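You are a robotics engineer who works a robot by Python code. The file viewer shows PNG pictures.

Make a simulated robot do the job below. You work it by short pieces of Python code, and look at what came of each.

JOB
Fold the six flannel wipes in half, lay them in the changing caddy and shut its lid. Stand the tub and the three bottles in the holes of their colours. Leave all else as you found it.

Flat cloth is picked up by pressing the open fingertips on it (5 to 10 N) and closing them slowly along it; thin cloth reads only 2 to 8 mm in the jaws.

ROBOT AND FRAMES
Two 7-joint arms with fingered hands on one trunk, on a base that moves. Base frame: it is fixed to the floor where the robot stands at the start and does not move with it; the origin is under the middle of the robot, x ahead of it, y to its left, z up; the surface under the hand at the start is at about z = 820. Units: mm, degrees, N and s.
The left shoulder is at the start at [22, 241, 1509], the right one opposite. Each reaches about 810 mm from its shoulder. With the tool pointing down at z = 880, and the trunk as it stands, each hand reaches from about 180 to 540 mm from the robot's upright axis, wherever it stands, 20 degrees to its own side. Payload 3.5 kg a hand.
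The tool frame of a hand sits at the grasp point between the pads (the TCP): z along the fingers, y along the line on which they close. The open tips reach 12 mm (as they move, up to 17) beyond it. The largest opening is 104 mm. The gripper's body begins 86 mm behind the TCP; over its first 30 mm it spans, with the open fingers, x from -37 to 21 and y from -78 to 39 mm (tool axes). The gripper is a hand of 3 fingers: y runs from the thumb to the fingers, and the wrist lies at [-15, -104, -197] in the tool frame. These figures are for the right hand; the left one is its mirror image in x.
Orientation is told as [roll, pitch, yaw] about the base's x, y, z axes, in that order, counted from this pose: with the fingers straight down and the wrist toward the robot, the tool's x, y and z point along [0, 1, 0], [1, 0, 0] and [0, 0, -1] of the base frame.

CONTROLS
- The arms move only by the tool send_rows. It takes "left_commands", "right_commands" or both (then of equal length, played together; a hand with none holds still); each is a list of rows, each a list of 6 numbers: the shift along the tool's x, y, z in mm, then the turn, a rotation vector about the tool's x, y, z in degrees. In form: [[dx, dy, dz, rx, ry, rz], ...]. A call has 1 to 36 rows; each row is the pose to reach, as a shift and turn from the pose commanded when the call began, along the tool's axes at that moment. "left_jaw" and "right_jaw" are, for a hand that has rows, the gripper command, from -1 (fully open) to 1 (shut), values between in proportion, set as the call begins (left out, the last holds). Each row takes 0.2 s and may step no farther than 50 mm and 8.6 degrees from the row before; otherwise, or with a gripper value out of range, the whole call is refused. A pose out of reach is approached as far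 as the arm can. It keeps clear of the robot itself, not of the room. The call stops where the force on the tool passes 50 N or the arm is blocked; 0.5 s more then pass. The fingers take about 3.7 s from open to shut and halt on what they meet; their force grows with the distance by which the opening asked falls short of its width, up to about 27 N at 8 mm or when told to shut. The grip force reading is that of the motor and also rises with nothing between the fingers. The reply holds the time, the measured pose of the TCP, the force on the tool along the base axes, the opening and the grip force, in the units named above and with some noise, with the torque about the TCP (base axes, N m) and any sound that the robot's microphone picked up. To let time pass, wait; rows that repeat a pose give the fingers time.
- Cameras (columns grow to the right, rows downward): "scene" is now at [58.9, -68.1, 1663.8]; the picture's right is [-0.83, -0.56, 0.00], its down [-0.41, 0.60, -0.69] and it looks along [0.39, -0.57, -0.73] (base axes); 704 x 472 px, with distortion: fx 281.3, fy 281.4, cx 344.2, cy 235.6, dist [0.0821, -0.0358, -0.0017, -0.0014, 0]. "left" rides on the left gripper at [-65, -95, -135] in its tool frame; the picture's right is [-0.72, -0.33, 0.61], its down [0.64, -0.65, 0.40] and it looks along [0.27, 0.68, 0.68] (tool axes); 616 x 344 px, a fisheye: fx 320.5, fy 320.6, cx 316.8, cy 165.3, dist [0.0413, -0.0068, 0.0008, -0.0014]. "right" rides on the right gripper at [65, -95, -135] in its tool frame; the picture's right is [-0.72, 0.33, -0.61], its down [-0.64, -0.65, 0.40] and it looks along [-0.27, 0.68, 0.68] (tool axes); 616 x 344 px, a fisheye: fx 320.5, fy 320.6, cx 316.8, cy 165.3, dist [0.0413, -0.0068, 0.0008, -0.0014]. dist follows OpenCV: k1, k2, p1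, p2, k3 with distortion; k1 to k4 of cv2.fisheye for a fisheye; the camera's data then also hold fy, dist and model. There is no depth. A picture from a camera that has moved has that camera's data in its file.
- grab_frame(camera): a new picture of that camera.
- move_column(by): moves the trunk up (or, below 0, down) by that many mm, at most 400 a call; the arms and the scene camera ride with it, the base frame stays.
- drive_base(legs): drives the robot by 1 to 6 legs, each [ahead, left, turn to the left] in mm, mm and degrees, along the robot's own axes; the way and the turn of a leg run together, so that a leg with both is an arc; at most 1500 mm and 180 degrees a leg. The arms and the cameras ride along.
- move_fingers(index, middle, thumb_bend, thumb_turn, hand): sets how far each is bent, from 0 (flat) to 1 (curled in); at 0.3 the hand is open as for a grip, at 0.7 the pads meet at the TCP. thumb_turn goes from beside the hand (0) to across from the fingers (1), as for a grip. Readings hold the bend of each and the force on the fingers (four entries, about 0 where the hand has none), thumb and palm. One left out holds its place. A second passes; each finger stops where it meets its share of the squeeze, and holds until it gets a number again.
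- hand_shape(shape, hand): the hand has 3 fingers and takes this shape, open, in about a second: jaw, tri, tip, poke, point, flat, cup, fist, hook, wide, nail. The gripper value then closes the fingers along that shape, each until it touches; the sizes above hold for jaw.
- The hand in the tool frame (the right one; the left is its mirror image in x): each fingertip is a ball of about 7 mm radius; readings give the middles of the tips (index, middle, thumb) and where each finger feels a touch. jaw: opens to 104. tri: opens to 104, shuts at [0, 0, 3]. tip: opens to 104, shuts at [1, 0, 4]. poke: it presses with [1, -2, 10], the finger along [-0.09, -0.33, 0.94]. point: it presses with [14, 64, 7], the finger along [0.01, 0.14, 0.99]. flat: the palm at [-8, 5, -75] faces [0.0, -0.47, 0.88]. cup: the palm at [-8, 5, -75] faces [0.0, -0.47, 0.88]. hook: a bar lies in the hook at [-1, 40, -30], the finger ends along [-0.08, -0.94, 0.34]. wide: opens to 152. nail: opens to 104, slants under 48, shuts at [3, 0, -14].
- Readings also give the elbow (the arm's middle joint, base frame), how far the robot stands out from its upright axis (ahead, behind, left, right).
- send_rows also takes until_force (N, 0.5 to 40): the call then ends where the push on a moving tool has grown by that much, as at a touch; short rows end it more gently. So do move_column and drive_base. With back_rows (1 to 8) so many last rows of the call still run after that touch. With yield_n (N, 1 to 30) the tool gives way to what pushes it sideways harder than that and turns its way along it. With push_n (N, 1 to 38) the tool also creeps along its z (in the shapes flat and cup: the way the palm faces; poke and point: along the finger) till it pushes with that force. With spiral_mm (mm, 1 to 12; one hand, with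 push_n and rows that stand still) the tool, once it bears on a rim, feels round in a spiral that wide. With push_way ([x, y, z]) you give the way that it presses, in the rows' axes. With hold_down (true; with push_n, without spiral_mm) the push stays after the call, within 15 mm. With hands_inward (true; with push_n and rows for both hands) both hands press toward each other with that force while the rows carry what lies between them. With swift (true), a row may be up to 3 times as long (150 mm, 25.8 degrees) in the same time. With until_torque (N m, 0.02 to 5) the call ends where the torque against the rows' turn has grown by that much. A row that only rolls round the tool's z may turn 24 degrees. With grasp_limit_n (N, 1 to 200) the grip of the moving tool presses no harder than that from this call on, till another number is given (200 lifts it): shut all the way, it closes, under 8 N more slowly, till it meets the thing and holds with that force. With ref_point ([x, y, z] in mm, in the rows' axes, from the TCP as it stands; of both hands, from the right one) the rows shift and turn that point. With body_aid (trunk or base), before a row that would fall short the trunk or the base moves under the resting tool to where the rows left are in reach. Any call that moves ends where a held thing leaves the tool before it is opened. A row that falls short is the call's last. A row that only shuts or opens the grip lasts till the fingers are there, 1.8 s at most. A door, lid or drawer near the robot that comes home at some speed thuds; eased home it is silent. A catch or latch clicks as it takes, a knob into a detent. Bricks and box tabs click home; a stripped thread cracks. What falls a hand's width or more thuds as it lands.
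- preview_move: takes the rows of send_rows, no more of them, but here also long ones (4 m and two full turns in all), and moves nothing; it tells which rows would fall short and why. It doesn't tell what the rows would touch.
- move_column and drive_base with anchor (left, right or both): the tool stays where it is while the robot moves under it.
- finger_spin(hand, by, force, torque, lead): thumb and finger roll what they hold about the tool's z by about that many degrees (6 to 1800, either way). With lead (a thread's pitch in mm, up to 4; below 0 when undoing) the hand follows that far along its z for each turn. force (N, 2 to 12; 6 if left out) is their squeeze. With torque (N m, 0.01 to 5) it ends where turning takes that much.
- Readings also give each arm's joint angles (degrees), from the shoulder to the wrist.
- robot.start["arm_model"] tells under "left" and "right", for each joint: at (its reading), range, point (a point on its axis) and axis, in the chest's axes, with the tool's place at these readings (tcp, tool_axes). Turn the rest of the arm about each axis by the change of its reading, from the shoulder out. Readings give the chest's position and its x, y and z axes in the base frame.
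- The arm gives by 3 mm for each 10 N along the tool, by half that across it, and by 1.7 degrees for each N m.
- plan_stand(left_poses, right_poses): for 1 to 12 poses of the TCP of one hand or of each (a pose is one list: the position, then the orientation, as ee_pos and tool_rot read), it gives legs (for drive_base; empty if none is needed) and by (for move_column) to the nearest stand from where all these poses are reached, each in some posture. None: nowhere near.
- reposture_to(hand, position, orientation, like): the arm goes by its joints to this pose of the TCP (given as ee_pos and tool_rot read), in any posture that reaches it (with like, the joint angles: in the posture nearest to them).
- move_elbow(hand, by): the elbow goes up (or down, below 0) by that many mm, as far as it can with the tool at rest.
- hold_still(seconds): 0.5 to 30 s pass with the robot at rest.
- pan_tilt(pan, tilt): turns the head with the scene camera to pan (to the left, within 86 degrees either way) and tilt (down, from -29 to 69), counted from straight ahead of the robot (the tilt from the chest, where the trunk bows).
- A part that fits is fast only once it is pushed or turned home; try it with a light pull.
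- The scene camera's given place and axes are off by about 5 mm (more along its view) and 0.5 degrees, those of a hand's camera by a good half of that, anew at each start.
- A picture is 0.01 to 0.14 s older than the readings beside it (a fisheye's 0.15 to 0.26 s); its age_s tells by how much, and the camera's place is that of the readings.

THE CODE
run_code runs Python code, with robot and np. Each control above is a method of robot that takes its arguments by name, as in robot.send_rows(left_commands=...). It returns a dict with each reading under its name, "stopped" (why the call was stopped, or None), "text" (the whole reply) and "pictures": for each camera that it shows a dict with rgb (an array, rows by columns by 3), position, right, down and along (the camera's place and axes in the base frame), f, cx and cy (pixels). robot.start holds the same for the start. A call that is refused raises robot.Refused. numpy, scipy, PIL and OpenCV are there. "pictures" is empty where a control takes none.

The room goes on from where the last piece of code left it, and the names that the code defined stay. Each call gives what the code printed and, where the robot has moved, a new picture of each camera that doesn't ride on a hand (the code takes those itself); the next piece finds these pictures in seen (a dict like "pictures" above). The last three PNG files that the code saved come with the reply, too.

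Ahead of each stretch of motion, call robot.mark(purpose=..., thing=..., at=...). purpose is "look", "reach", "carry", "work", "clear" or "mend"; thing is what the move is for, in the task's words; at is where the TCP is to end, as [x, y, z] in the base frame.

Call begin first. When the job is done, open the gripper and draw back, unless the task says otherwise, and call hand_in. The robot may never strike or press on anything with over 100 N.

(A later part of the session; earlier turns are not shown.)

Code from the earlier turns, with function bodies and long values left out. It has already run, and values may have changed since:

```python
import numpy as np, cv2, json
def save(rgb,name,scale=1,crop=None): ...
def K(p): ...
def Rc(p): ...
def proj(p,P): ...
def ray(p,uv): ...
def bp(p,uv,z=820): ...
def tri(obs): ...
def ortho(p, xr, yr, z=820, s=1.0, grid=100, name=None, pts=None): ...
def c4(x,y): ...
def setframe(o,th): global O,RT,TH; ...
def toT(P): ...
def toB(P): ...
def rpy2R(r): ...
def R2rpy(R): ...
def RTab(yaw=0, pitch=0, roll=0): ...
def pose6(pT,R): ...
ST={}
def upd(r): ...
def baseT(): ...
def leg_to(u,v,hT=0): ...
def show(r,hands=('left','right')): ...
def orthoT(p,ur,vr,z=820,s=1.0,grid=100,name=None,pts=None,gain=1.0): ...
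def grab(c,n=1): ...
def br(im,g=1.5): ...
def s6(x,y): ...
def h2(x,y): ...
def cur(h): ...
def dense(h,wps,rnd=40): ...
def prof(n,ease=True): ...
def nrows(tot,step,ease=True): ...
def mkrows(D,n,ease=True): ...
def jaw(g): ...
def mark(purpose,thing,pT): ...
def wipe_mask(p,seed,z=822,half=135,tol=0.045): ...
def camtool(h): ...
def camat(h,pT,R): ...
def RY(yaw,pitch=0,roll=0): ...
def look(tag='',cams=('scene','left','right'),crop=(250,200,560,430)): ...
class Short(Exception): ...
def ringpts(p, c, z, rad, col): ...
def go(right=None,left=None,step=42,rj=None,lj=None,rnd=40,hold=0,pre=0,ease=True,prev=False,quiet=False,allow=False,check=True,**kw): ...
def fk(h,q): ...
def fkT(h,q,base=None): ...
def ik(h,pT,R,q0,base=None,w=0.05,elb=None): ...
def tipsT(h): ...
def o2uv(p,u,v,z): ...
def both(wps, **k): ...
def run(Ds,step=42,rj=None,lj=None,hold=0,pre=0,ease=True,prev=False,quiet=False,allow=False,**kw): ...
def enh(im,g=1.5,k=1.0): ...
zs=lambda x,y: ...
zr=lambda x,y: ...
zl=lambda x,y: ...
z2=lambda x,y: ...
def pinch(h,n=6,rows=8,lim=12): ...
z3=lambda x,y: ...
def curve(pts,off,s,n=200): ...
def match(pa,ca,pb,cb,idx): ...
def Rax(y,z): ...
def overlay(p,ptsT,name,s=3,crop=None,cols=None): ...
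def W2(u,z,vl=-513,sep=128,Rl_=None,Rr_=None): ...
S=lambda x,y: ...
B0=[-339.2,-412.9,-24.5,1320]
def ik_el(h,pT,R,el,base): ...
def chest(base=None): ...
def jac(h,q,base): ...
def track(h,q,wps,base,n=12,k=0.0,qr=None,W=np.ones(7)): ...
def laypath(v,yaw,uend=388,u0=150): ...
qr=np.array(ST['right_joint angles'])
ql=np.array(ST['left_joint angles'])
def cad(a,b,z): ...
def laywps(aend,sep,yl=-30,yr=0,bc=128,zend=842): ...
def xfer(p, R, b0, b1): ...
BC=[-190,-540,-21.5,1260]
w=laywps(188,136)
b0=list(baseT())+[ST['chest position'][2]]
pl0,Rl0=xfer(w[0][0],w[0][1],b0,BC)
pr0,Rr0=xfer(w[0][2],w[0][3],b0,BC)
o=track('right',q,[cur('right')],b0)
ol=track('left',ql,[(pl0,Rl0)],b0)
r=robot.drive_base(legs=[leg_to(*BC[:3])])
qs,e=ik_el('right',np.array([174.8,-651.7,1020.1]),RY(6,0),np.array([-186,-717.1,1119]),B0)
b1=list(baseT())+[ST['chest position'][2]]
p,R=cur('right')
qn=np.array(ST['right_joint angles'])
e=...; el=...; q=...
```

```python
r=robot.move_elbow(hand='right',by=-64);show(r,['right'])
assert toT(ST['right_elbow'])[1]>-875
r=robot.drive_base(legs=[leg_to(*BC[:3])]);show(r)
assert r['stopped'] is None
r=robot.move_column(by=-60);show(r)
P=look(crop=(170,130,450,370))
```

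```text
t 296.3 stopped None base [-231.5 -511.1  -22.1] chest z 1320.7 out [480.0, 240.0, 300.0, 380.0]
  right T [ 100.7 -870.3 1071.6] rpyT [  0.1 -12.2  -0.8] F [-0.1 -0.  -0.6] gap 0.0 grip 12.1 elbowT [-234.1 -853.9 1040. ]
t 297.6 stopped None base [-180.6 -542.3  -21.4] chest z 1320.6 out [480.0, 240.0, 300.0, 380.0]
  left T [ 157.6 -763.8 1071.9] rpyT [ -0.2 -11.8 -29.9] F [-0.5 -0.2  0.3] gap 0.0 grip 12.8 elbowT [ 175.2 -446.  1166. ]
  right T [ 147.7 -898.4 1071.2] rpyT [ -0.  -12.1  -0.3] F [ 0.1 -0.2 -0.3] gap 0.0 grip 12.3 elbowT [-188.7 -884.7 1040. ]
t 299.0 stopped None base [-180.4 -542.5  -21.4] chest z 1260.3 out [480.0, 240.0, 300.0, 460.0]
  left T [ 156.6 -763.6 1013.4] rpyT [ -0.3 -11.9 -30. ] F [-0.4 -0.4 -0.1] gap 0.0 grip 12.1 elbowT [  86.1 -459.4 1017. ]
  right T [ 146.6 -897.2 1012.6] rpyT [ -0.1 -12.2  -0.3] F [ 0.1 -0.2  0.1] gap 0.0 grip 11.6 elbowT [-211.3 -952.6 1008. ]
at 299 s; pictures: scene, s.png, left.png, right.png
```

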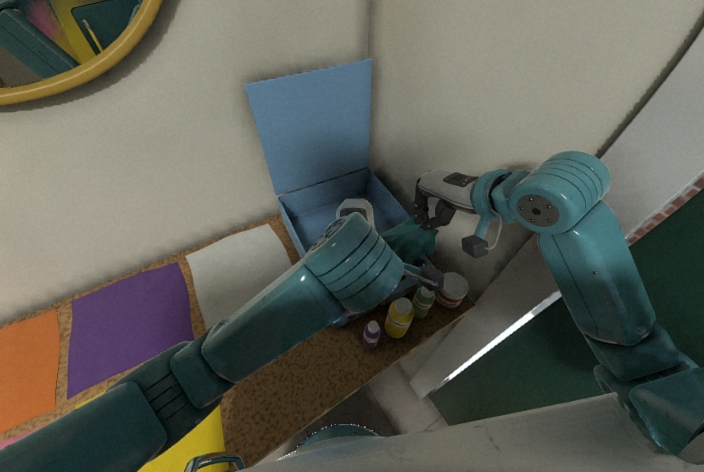

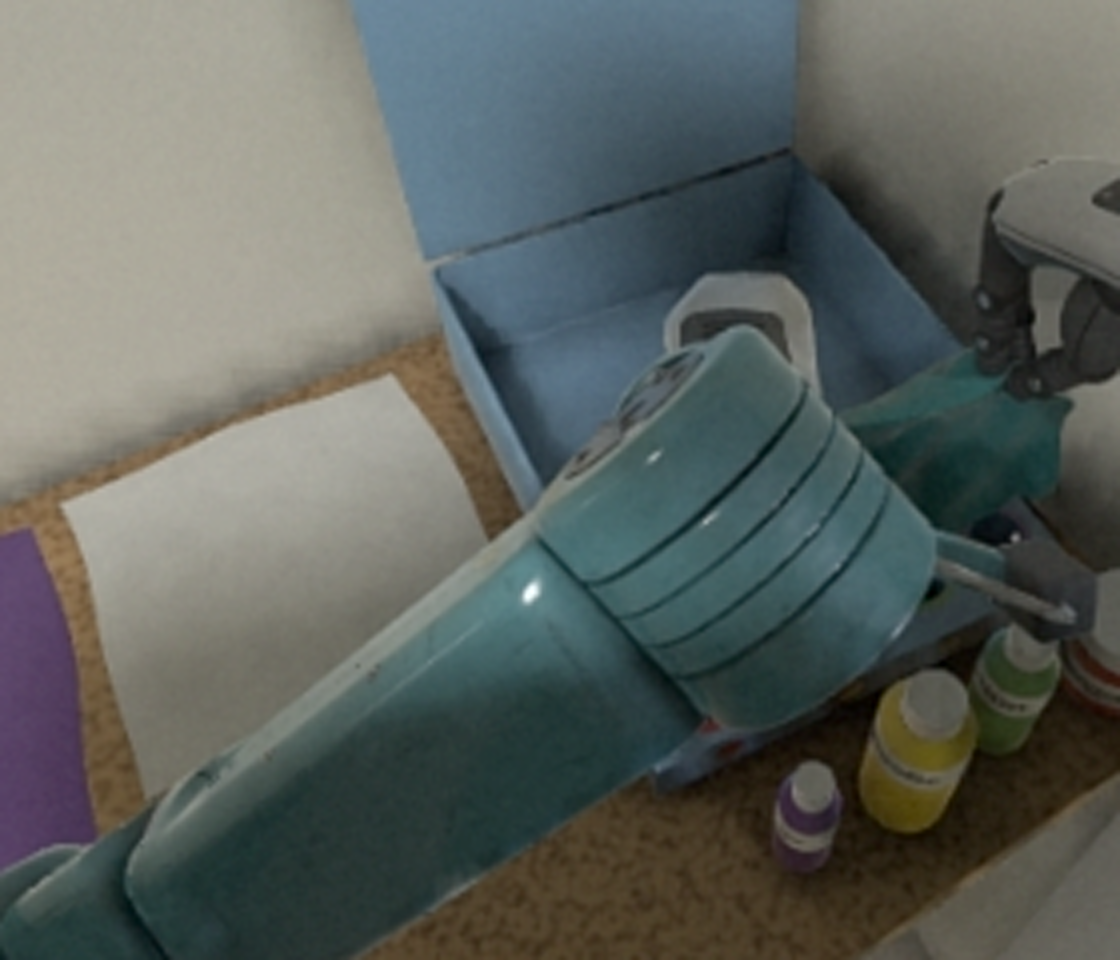

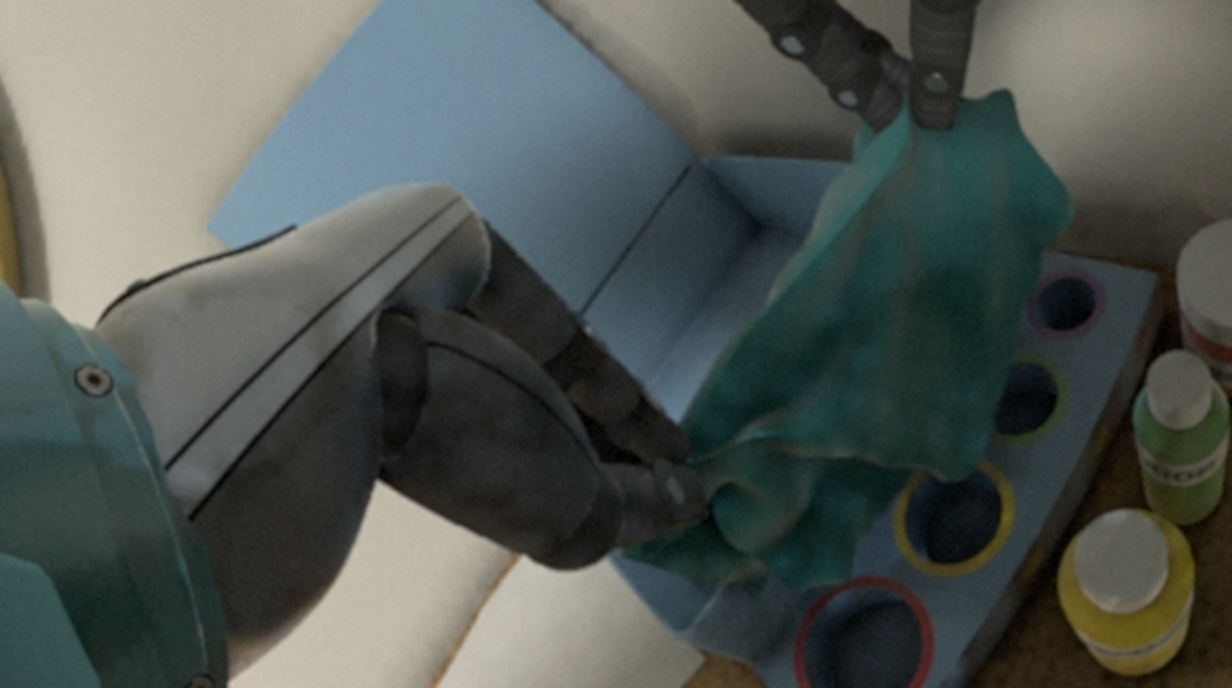

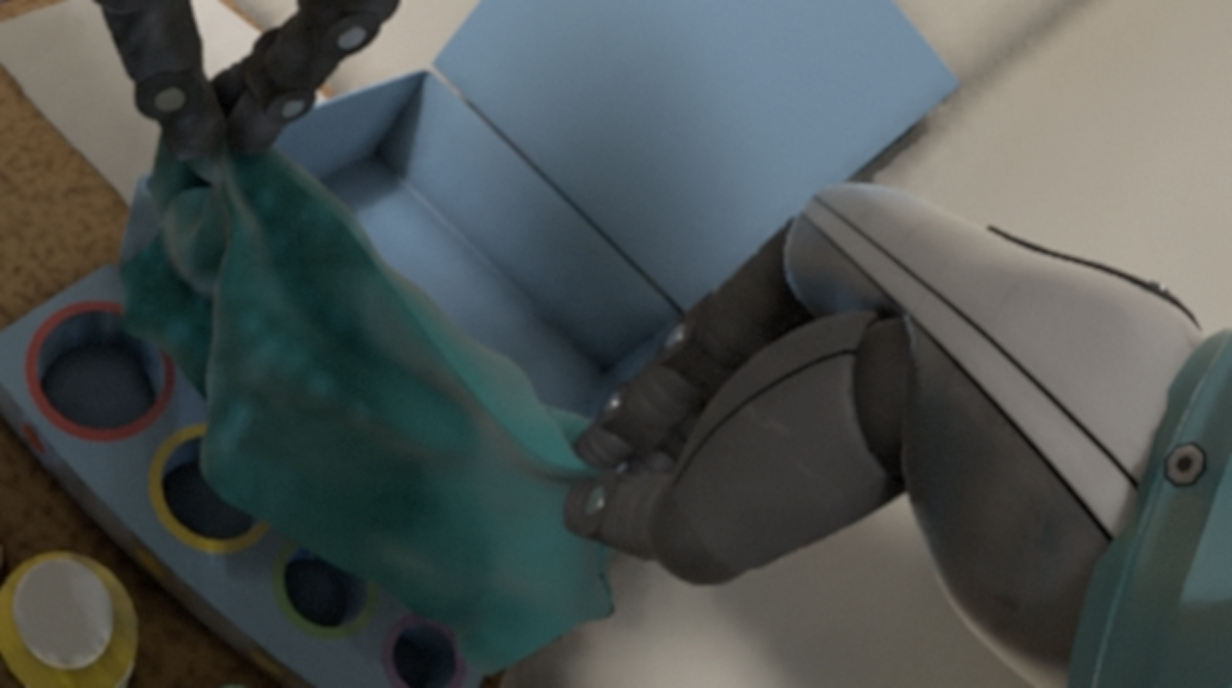

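```python
print(ST['left_joint angles'],ST['right_joint angles'],toT(ST['chest position']),np.array(ST['chest axes'])@RT)
r=robot.move_elbow(hand='right',by=-34);show(r,['right']);print(ST['right_joint angles'])
for h,j in(('right',2),('left',0)):
    for (qq,el) in track(h,ST[h+'_joint angles'],[(x[j],x[j+1]) for x in w[1:]],None,n=8): print(h,qq.round(),el.round())
both(w[1:],step=22,prev=True)
```

```text
[37.7, -7.8, -62.4, 114.5, -15.1, -107.4, 49.5] [15.3, 31.3, -7.5, 135.9, 33.7, -85.0, 12.2] [-155.  -551.2 1260.3] [[ 0.9 -0.4 -0.1]
 [ 0.4  0.9 -0. ]
 [ 0.1 -0.   1. ]]
t 303.5 stopped None base [-180.3 -542.4  -21.4] chest z 1261.1 out [480.0, 240.0, 300.0, 380.0]
  right T [ 147.1 -897.7 1011.9] rpyT [  0.  -12.3  -0.3] F [ 0.2 -0.2 -0.6] gap 0.0 grip 12.0 elbowT [-184.9 -883.5  977. ]
[14.1, 15.2, 1.3, 135.7, 28.4, -93.6, -2.8]
right [ 13.  13.  -2. 125.  25. -83.  -7.] [-185. -872.  973.]
right [ 18.  10.  -6. 109.  22. -72. -10.] [-154. -864.  976.]
right [ 23.   8.  -8.  93.  21. -63. -13.] [-128. -860.  983.]
right [ 43.   1. -11.  54.  22. -46. -19.] [ -30. -861. 1040.]
left [ 36.  -3. -62. 108. -14. -96.  52.] [  91. -433. 1009.]
left [ 37.   0. -58.  97. -10. -83.  52.] [ 105. -419. 1012.]
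left [ 38.   1. -57.  84.  -8. -71.  52.] [ 111. -420. 1016.]
left [ 49.  -4. -53.  54.  -0. -50.  47.] [ 143. -455. 1057.]
16 rows: every row is in reach
at 304 s; pictures: scene
```

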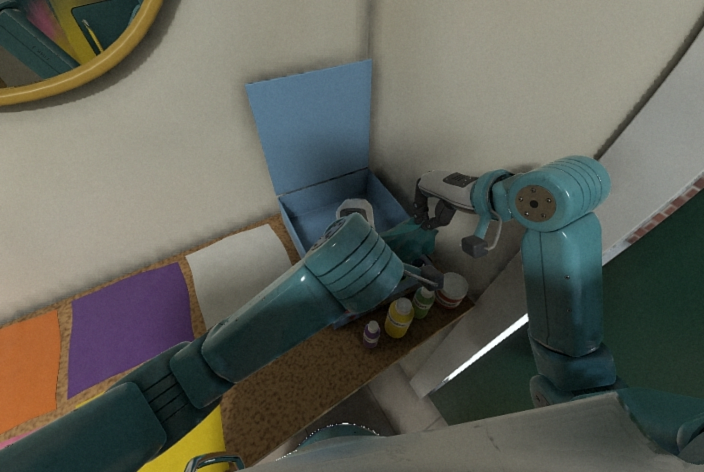

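```python
P={c:grab(c,2) for c in('scene','left','right')}
pts=[cad(0,0,906),cad(244,0,906),cad(0,258,906),cad(244,258,906),cad(240,4,823),cad(240,254,823),cad(-54,33,854),cad(-54,107,854),cad(-54,170,854),cad(-54,225,854)]
overlay(P['left'],pts,'left.png',2);overlay(P['right'],pts,'right.png',2)
for col,c,rad in(('red',(150,-737),31),('yellow',(144,-810),26),('green',(139,-873),21),('purple',(134,-928),18)):
    print(col,[ringpts(P[k],c,854,rad,col) for k in('left','right')])
```

```text
red [(array([ 154.6, -738.2]), np.float64(31.5), 42), (array([ 148.8, -737. ]), np.float64(31.4), 49)]
yellow [(array([ 147.8, -810.2]), np.float64(26.1), 47), (array([ 143.8, -809.2]), np.float64(26.4), 34)]
green [(array([ 141.3, -872.3]), np.float64(21.0), 34), (array([ 138.8, -871.5]), np.float64(21.8), 34)]
purple [(array([ 136.1, -926.1]), np.float64(17.4), 56), (array([ 133.3, -924.7]), np.float64(16.3), 37)]
at 307 s; pictures: left.png, right.png
```

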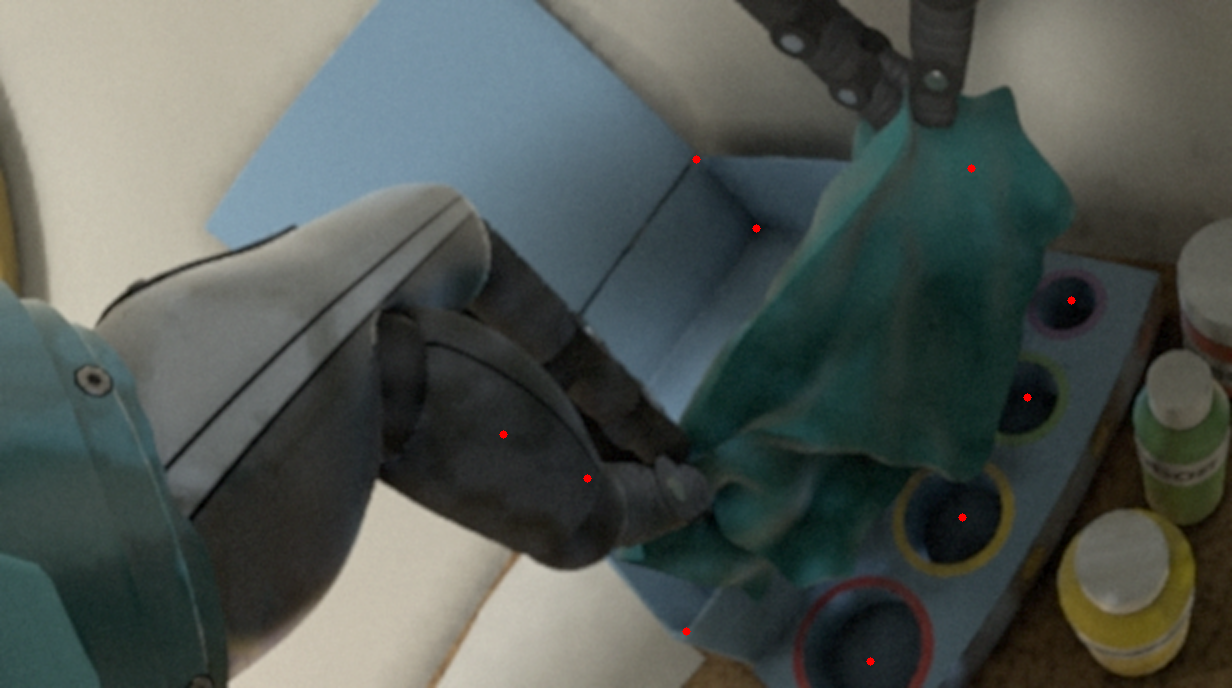

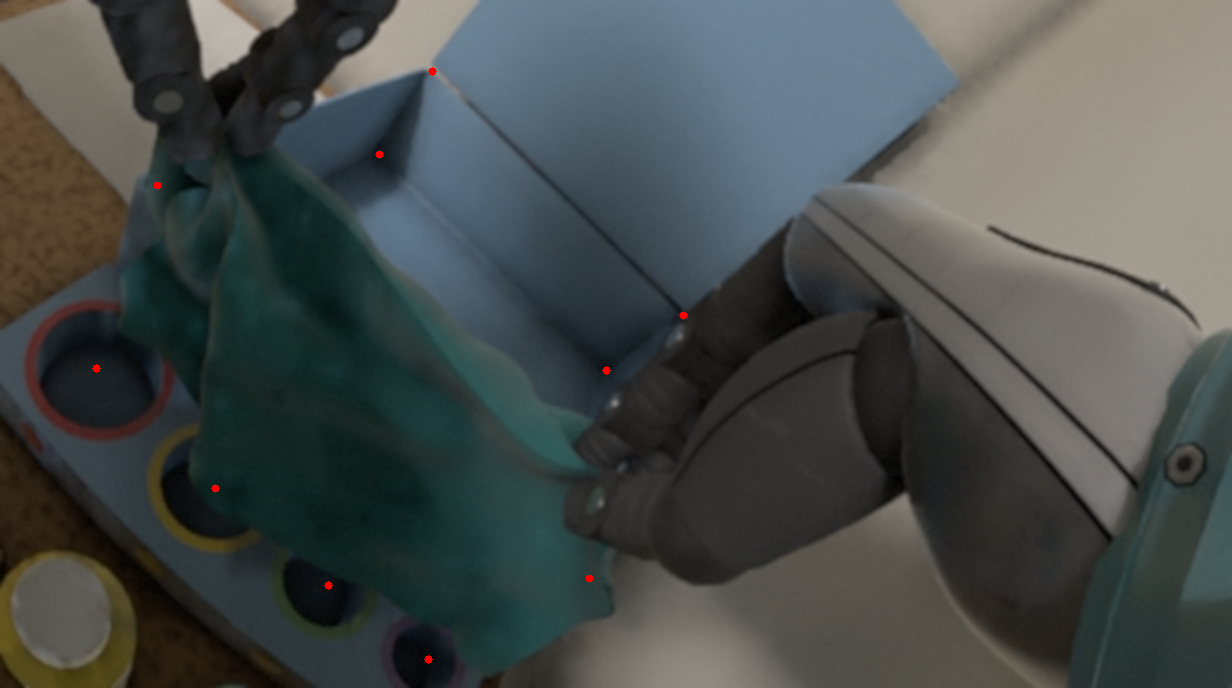

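```python
def LW(a,z,pt,sep,yl=-30,yr=0,bc=128): return (cad(a,bc-sep/2,z),RY(yl,pt),cad(a,bc+sep/2,z),RY(yr,pt))
mark('carry','teal wipe',cad(188,196,842))
both([LW(-50,975,-10,135),LW(-8,955,-8,135),LW(50,920,-8,135)],step=24)
P=look(crop=(230,130,470,340))
```

```text
t 309.7 stopped None base [-180.4 -542.5  -21.4] chest z 1260.1 out [570.0, 240.0, 300.0, 370.0]
  left T [ 248.6 -770.1  919.9] rpyT [  0.1  -8.  -29.8] F [-0.8 -0.7  1. ] gap 0.0 grip 12.3 elbowT [ 134.8 -420.9 1032. ]
  right T [ 239.4 -905.8  919.8] rpyT [-0.  -7.9  0.2] F [-0.2 -0.3 -0.4] gap 0.0 grip 11.9 elbowT [-143.5 -885.1  985. ]
at 310 s; pictures: scene, s.png, left.png, right.png
```

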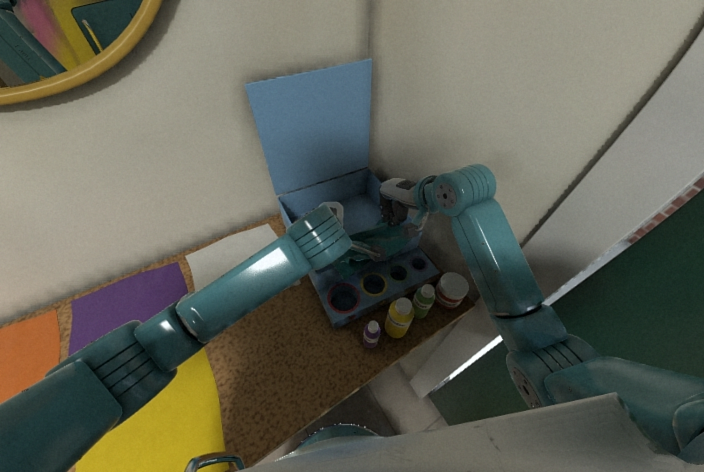

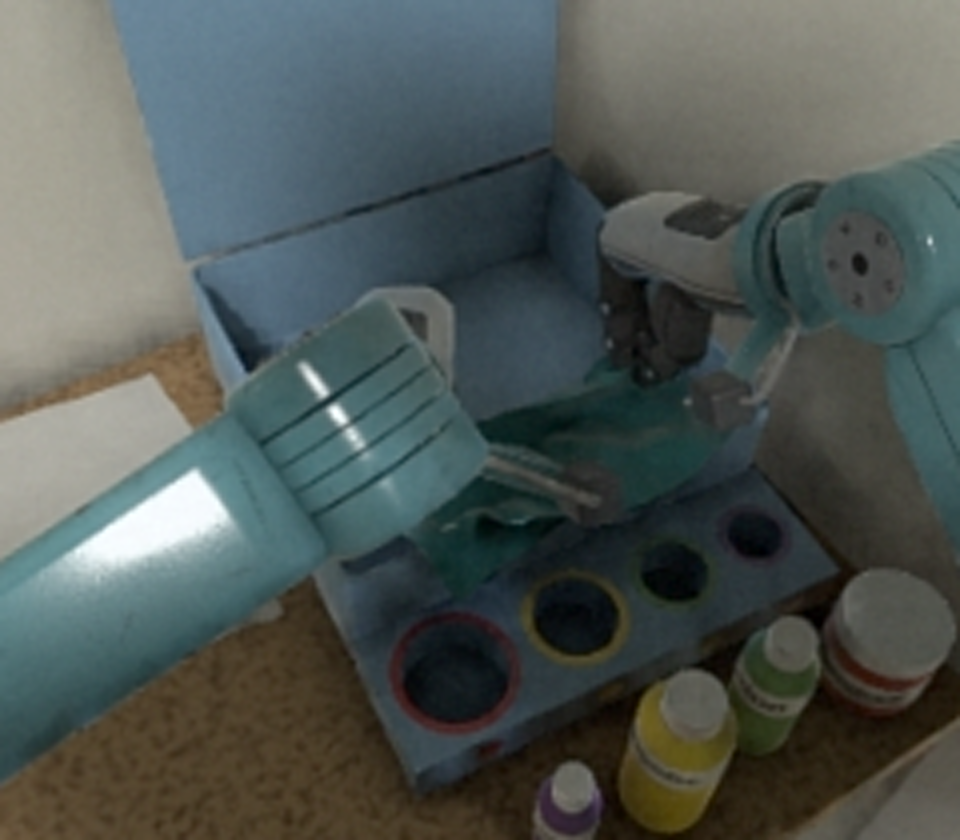

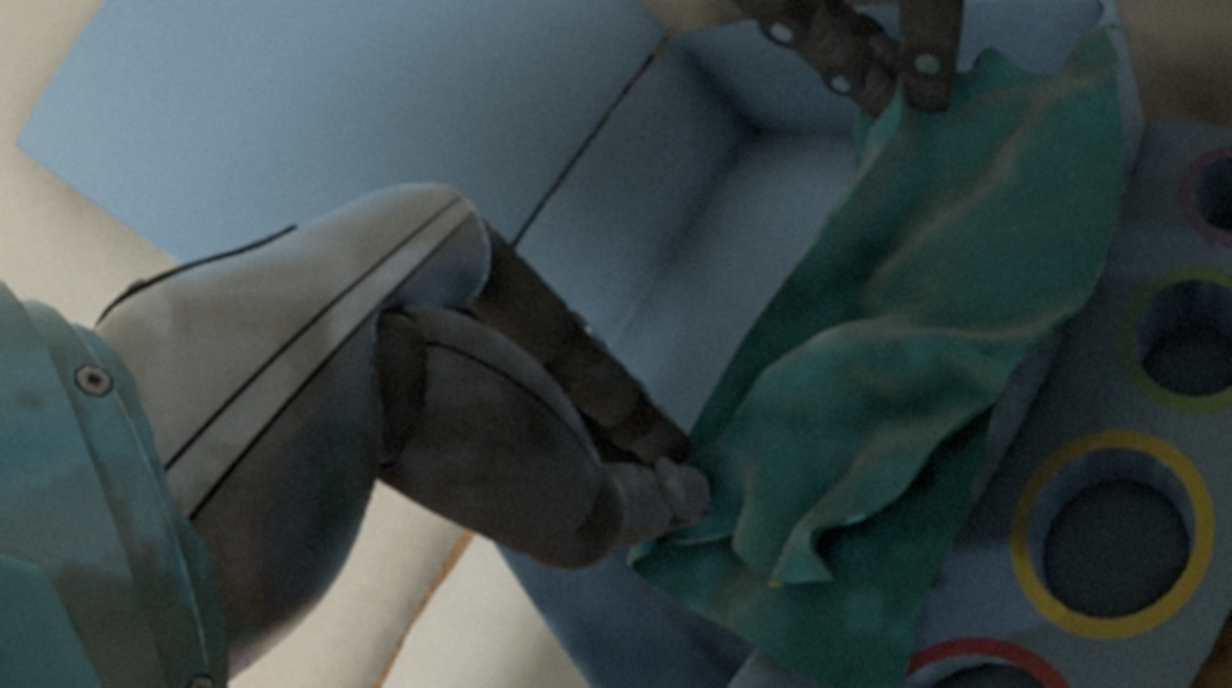

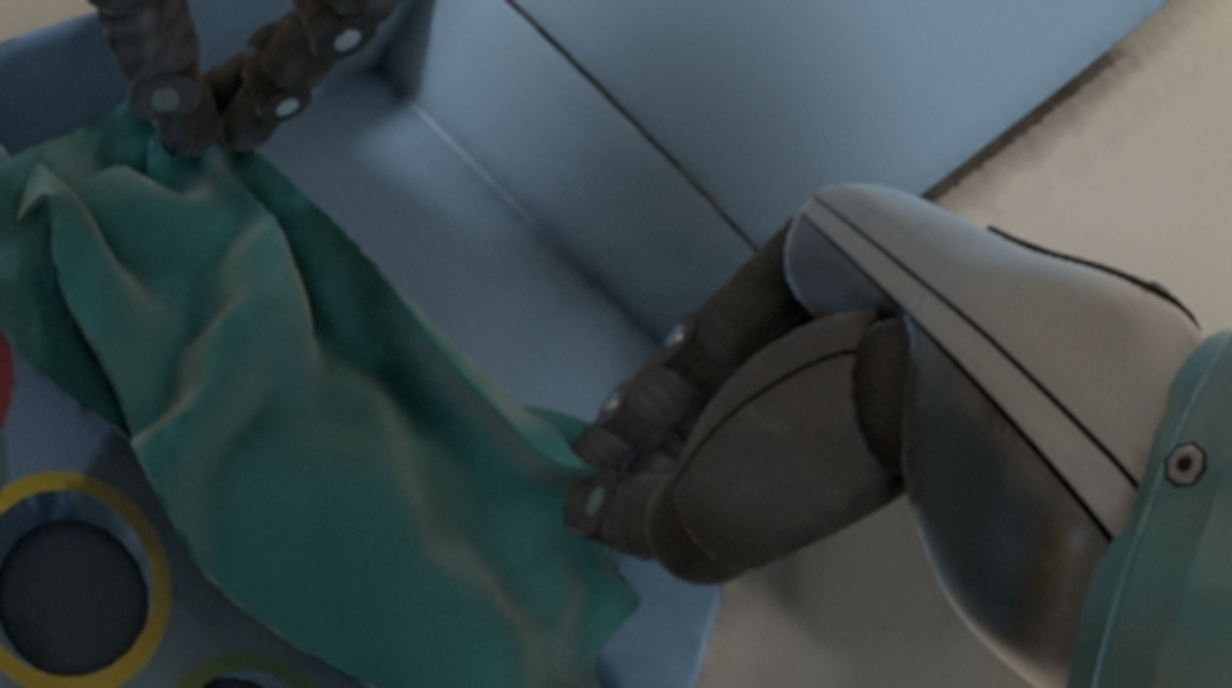

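```python
both([LW(85,872,-8,135),LW(135,846,-8,135),LW(186,842,-8,135)],step=22)
P=look(crop=(230,130,470,340))
```

```text
t 312.6 stopped None base [-180.4 -542.5  -21.4] chest z 1260.8 out [700.0, 240.0, 300.0, 340.0]
  left T [ 383.9 -780.8  842.3] rpyT [ -0.2  -7.8 -30.3] F [-0.3 -0.1  0.6] gap 0.0 grip 12.9 elbowT [ 159.6 -453.  1073. ]
  right T [ 374.3 -915.   842.5] rpyT [-0.1 -8.1 -0.3] F [-0.4 -0.2  0.2] gap 0.0 grip 12.5 elbowT [ -32.5 -887.9 1050. ]
at 313 s; pictures: scene, s.png, left.png, right.png
```

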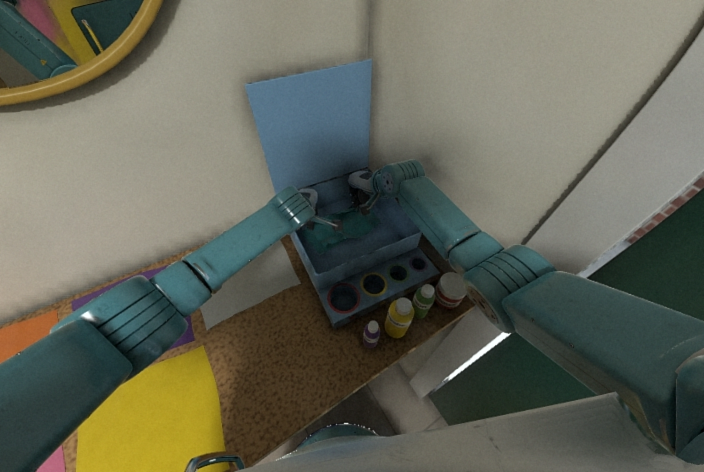

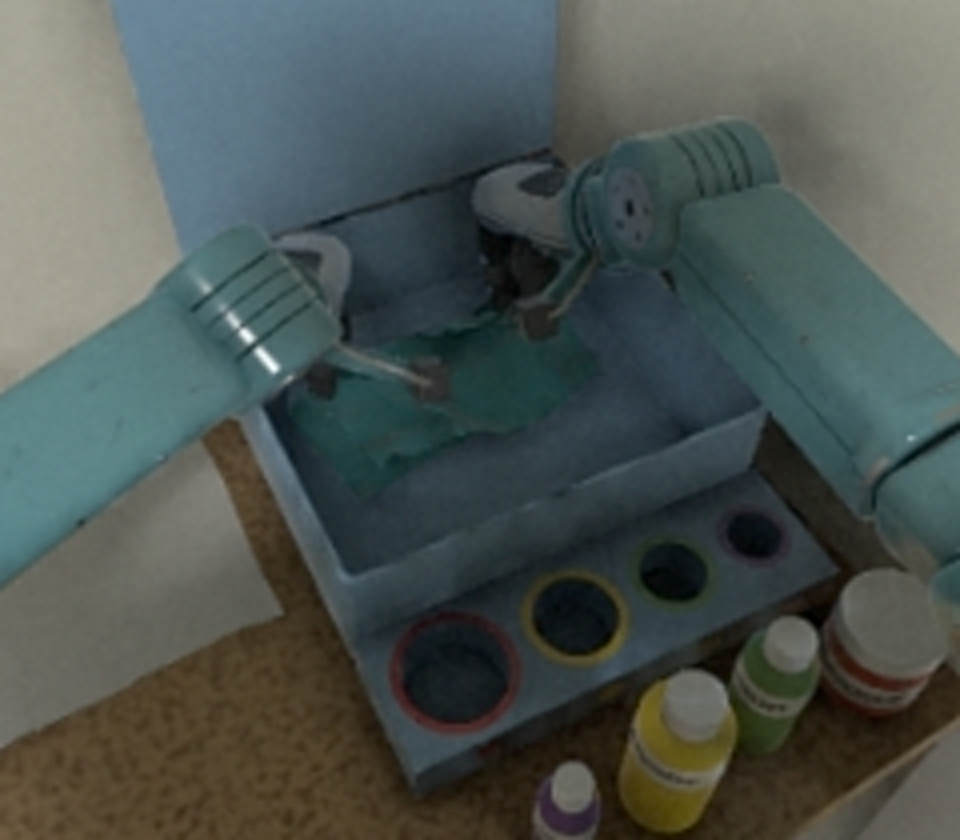

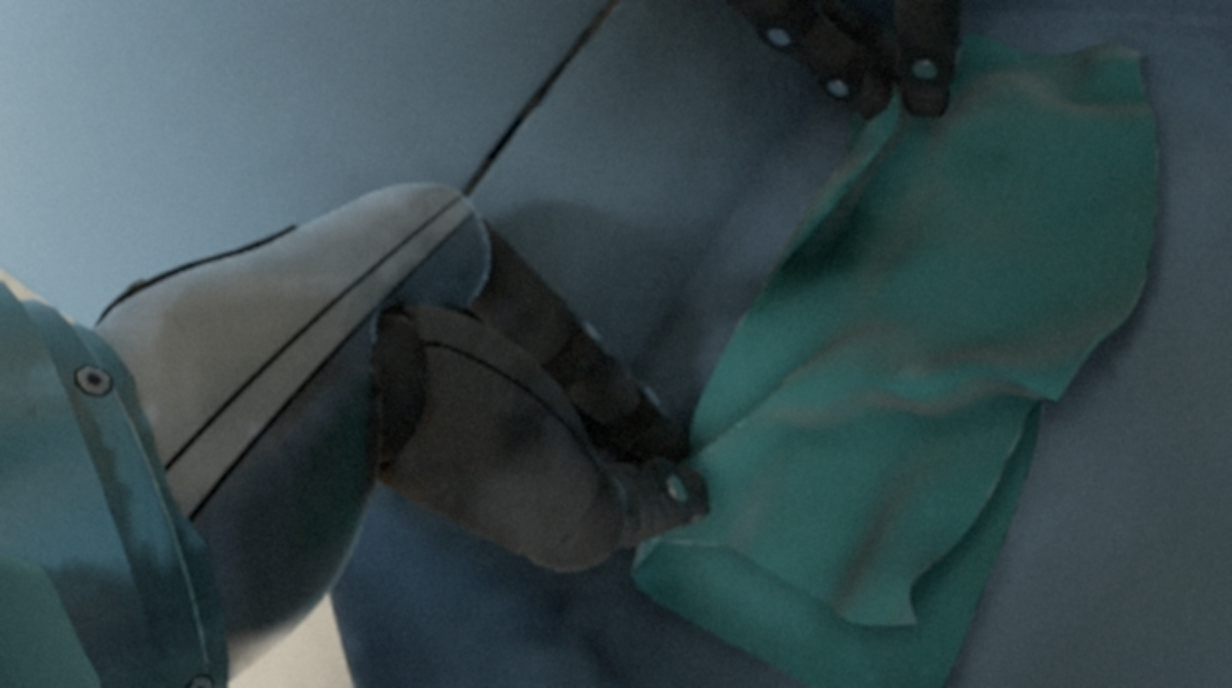

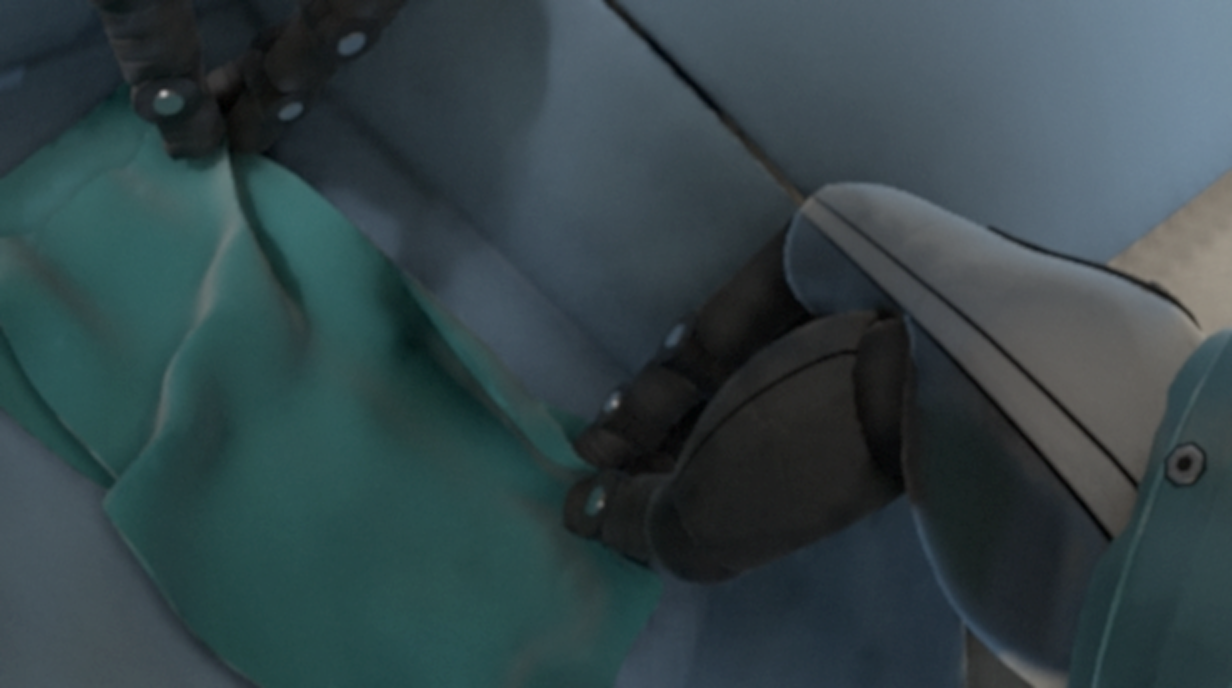

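```python
mark('clear','teal wipe',cad(150,200,930))
both([LW(184,880,-8,137),LW(150,930,-8,145)],step=26,pre=4,lj=jaw(30),rj=jaw(30))
P={c:grab(c,3) for c in('scene','left','right')}
for c in P: orthoT(P[c],(230,450),(-990,-700),830,3,50,name=c+'_o.png',gain=1.8)
```

```text
t 316.5 stopped None base [-180.4 -542.5  -21.4] chest z 1260.5 out [680.0, 240.0, 310.0, 380.0]
  left T [ 349.1 -773.1  929.1] rpyT [ -0.   -8.3 -29.9] F [-0.3 -0.3 -0.1] gap 29.7 grip 0.0 elbowT [ 174.  -425.4 1073. ]
  right T [ 338.4 -917.9  929.3] rpyT [ 0.  -7.8  0.2] F [-0.  -0.3 -0.4] gap 30.0 grip 0.1 elbowT [ -63.4 -922.8 1043. ]
at 316 s; pictures: scene, scene_o.png, left_o.png, right_o.png
```

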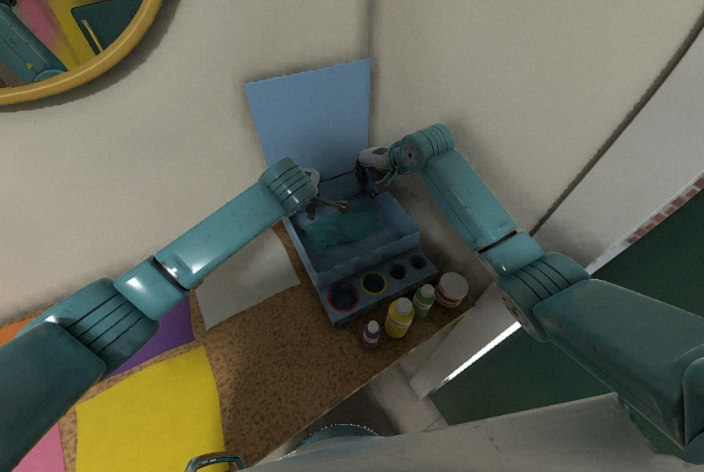

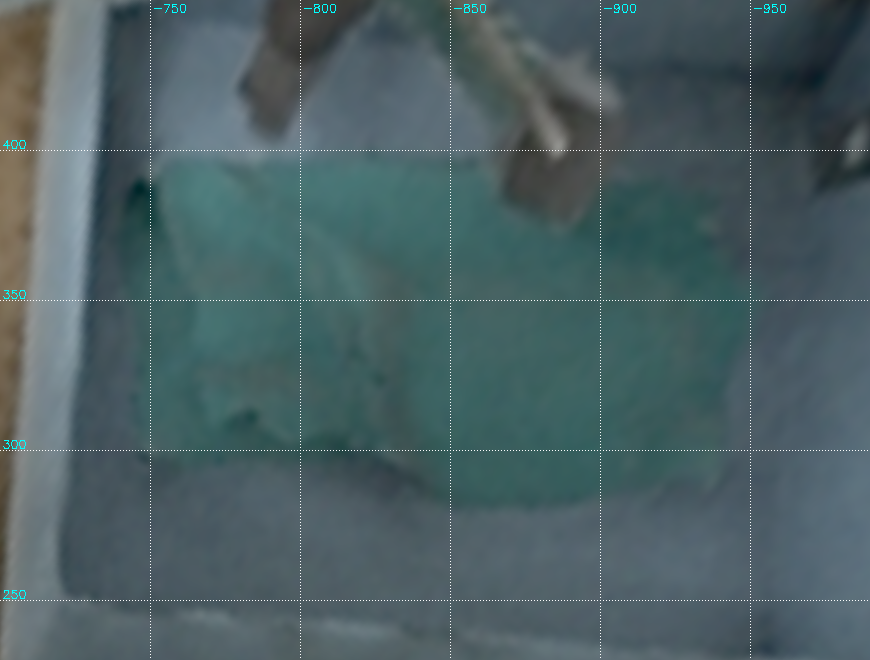

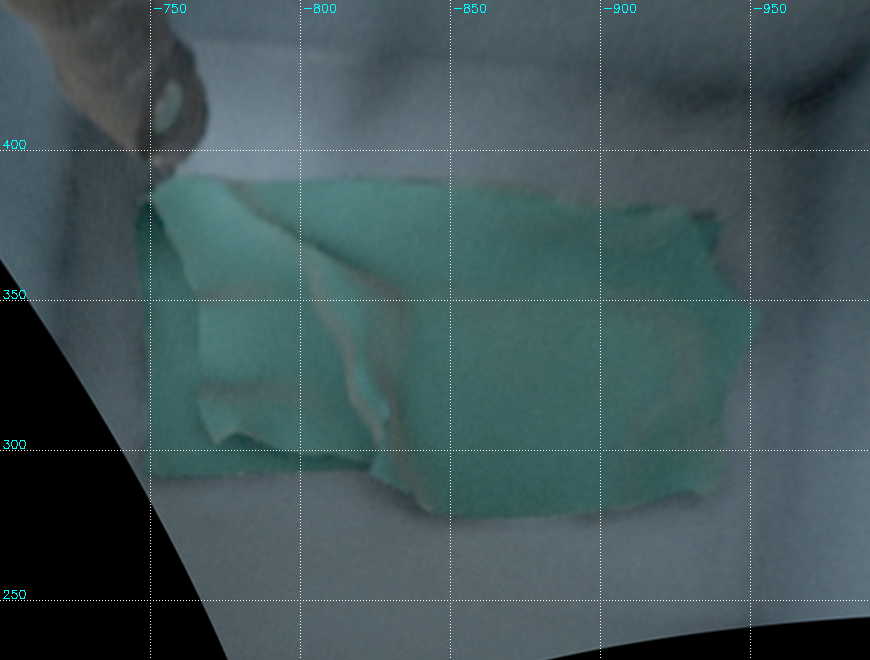

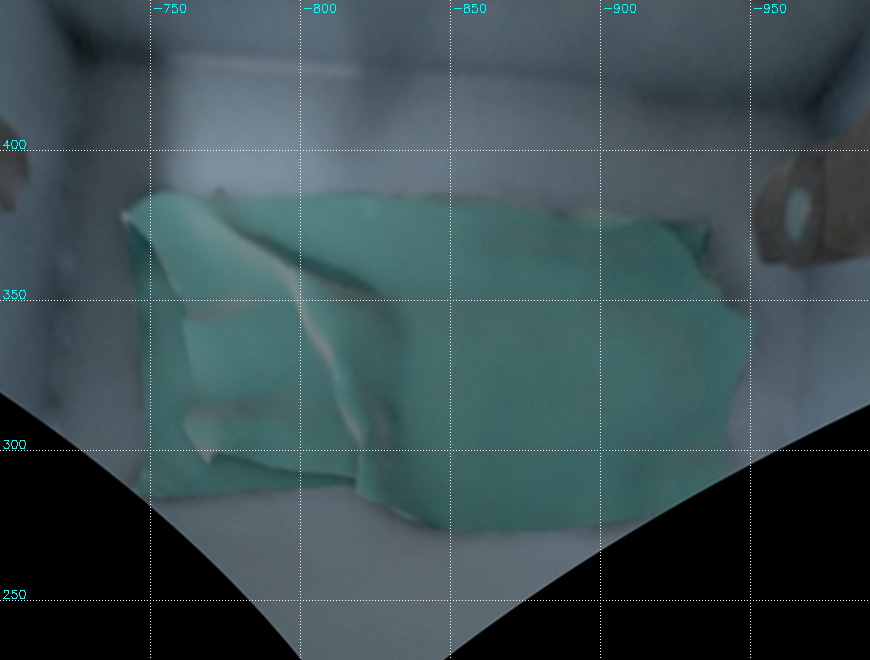

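```python
mark('work','teal wipe',[324,-780,839])
R0=RY(0,0)
wp=[(np.array([350,-700,965]),RY(-26,-5),np.array([332,-880,885]),RY(0,-2)),
    (np.array([352,-640,960]),RY(-22,-3),np.array([329,-852,839.5]),R0),
    (np.array([353,-560,940]),RY(-17,0),np.array([324,-780,839.5]),R0),
    (np.array([353,-510,925]),RY(-15,0),np.array([335,-790,935]),RY(2,0))]
both(wp,step=22,rnd=10,lj=jaw(34))
P={c:grab(c,3) for c in('scene','left','right')}
orthoT(P['scene'],(230,450),(-990,-700),830,3,50,name='s_o.png',gain=1.8)
orthoT(P['right'],(230,490),(-990,-440),826,2,50,name='r_o.png',gain=1.8)
orthoT(P['left'],(230,490),(-990,-440),822,2,50,name='l_o.png',gain=1.5)
```

```text
t 320.3 stopped None base [-180.4 -542.5  -21.4] chest z 1261.1 out [640.0, 240.0, 500.0, 330.0]
  left T [ 352.5 -510.4  926. ] rpyT [  0.    0.  -15.1] F [-0.7 -1.1  0.6] gap 33.0 grip 0.1 elbowT [ 155.3 -213.2 1071. ]
  right T [ 336.  -789.8  935.2] rpyT [0.3 0.1 1.7] F [ 0.2  0.1 -0.1] gap 30.0 grip 0.1 elbowT [ -26.1 -881.7 1053. ]
at 320 s; pictures: scene, s_o.png, r_o.png, l_o.png
```

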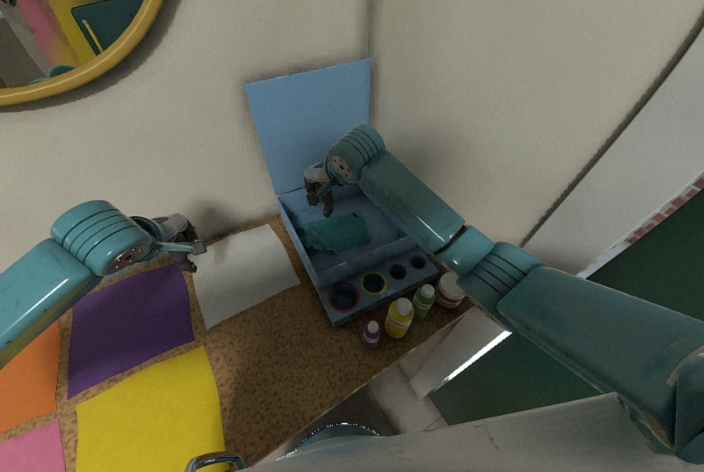

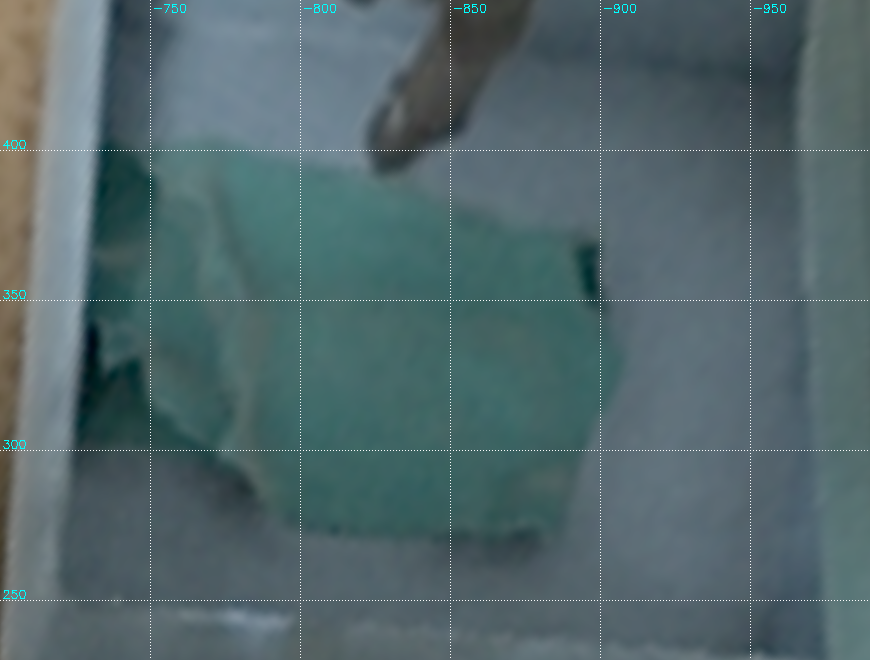

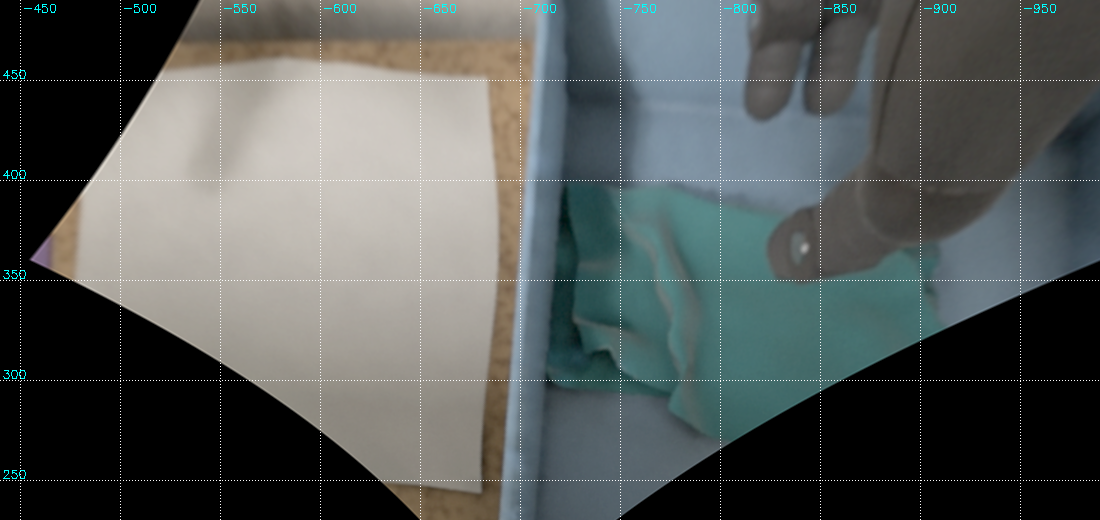

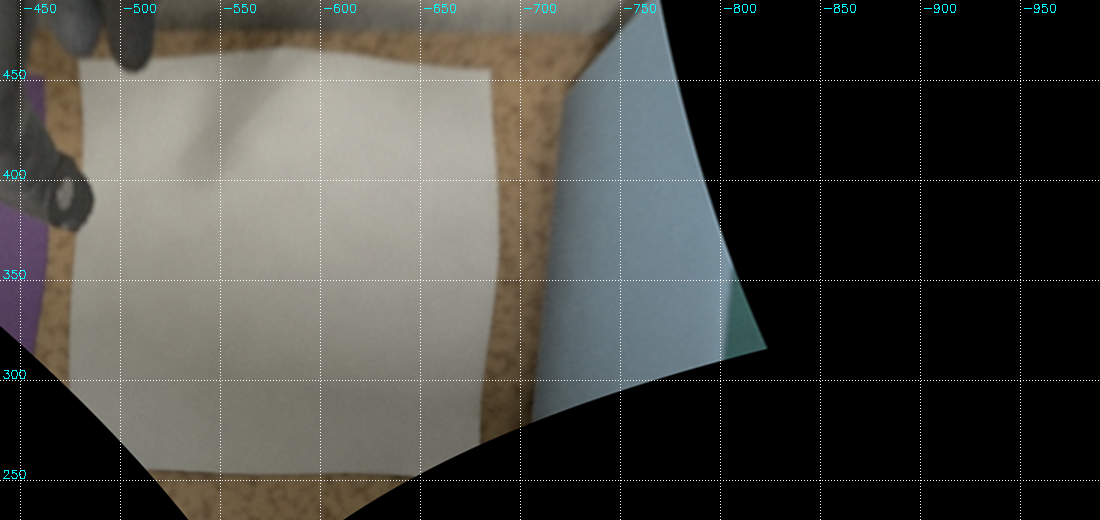

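```python
save(br(P['right']['rgb'],1.6),'right.png',4,(0,60,330,344))
save(br(grab('scene',4)['rgb'],1.7),'s.png',10,(280,185,400,275))
```

```text
at 320 s; pictures: right.png, s.png
```

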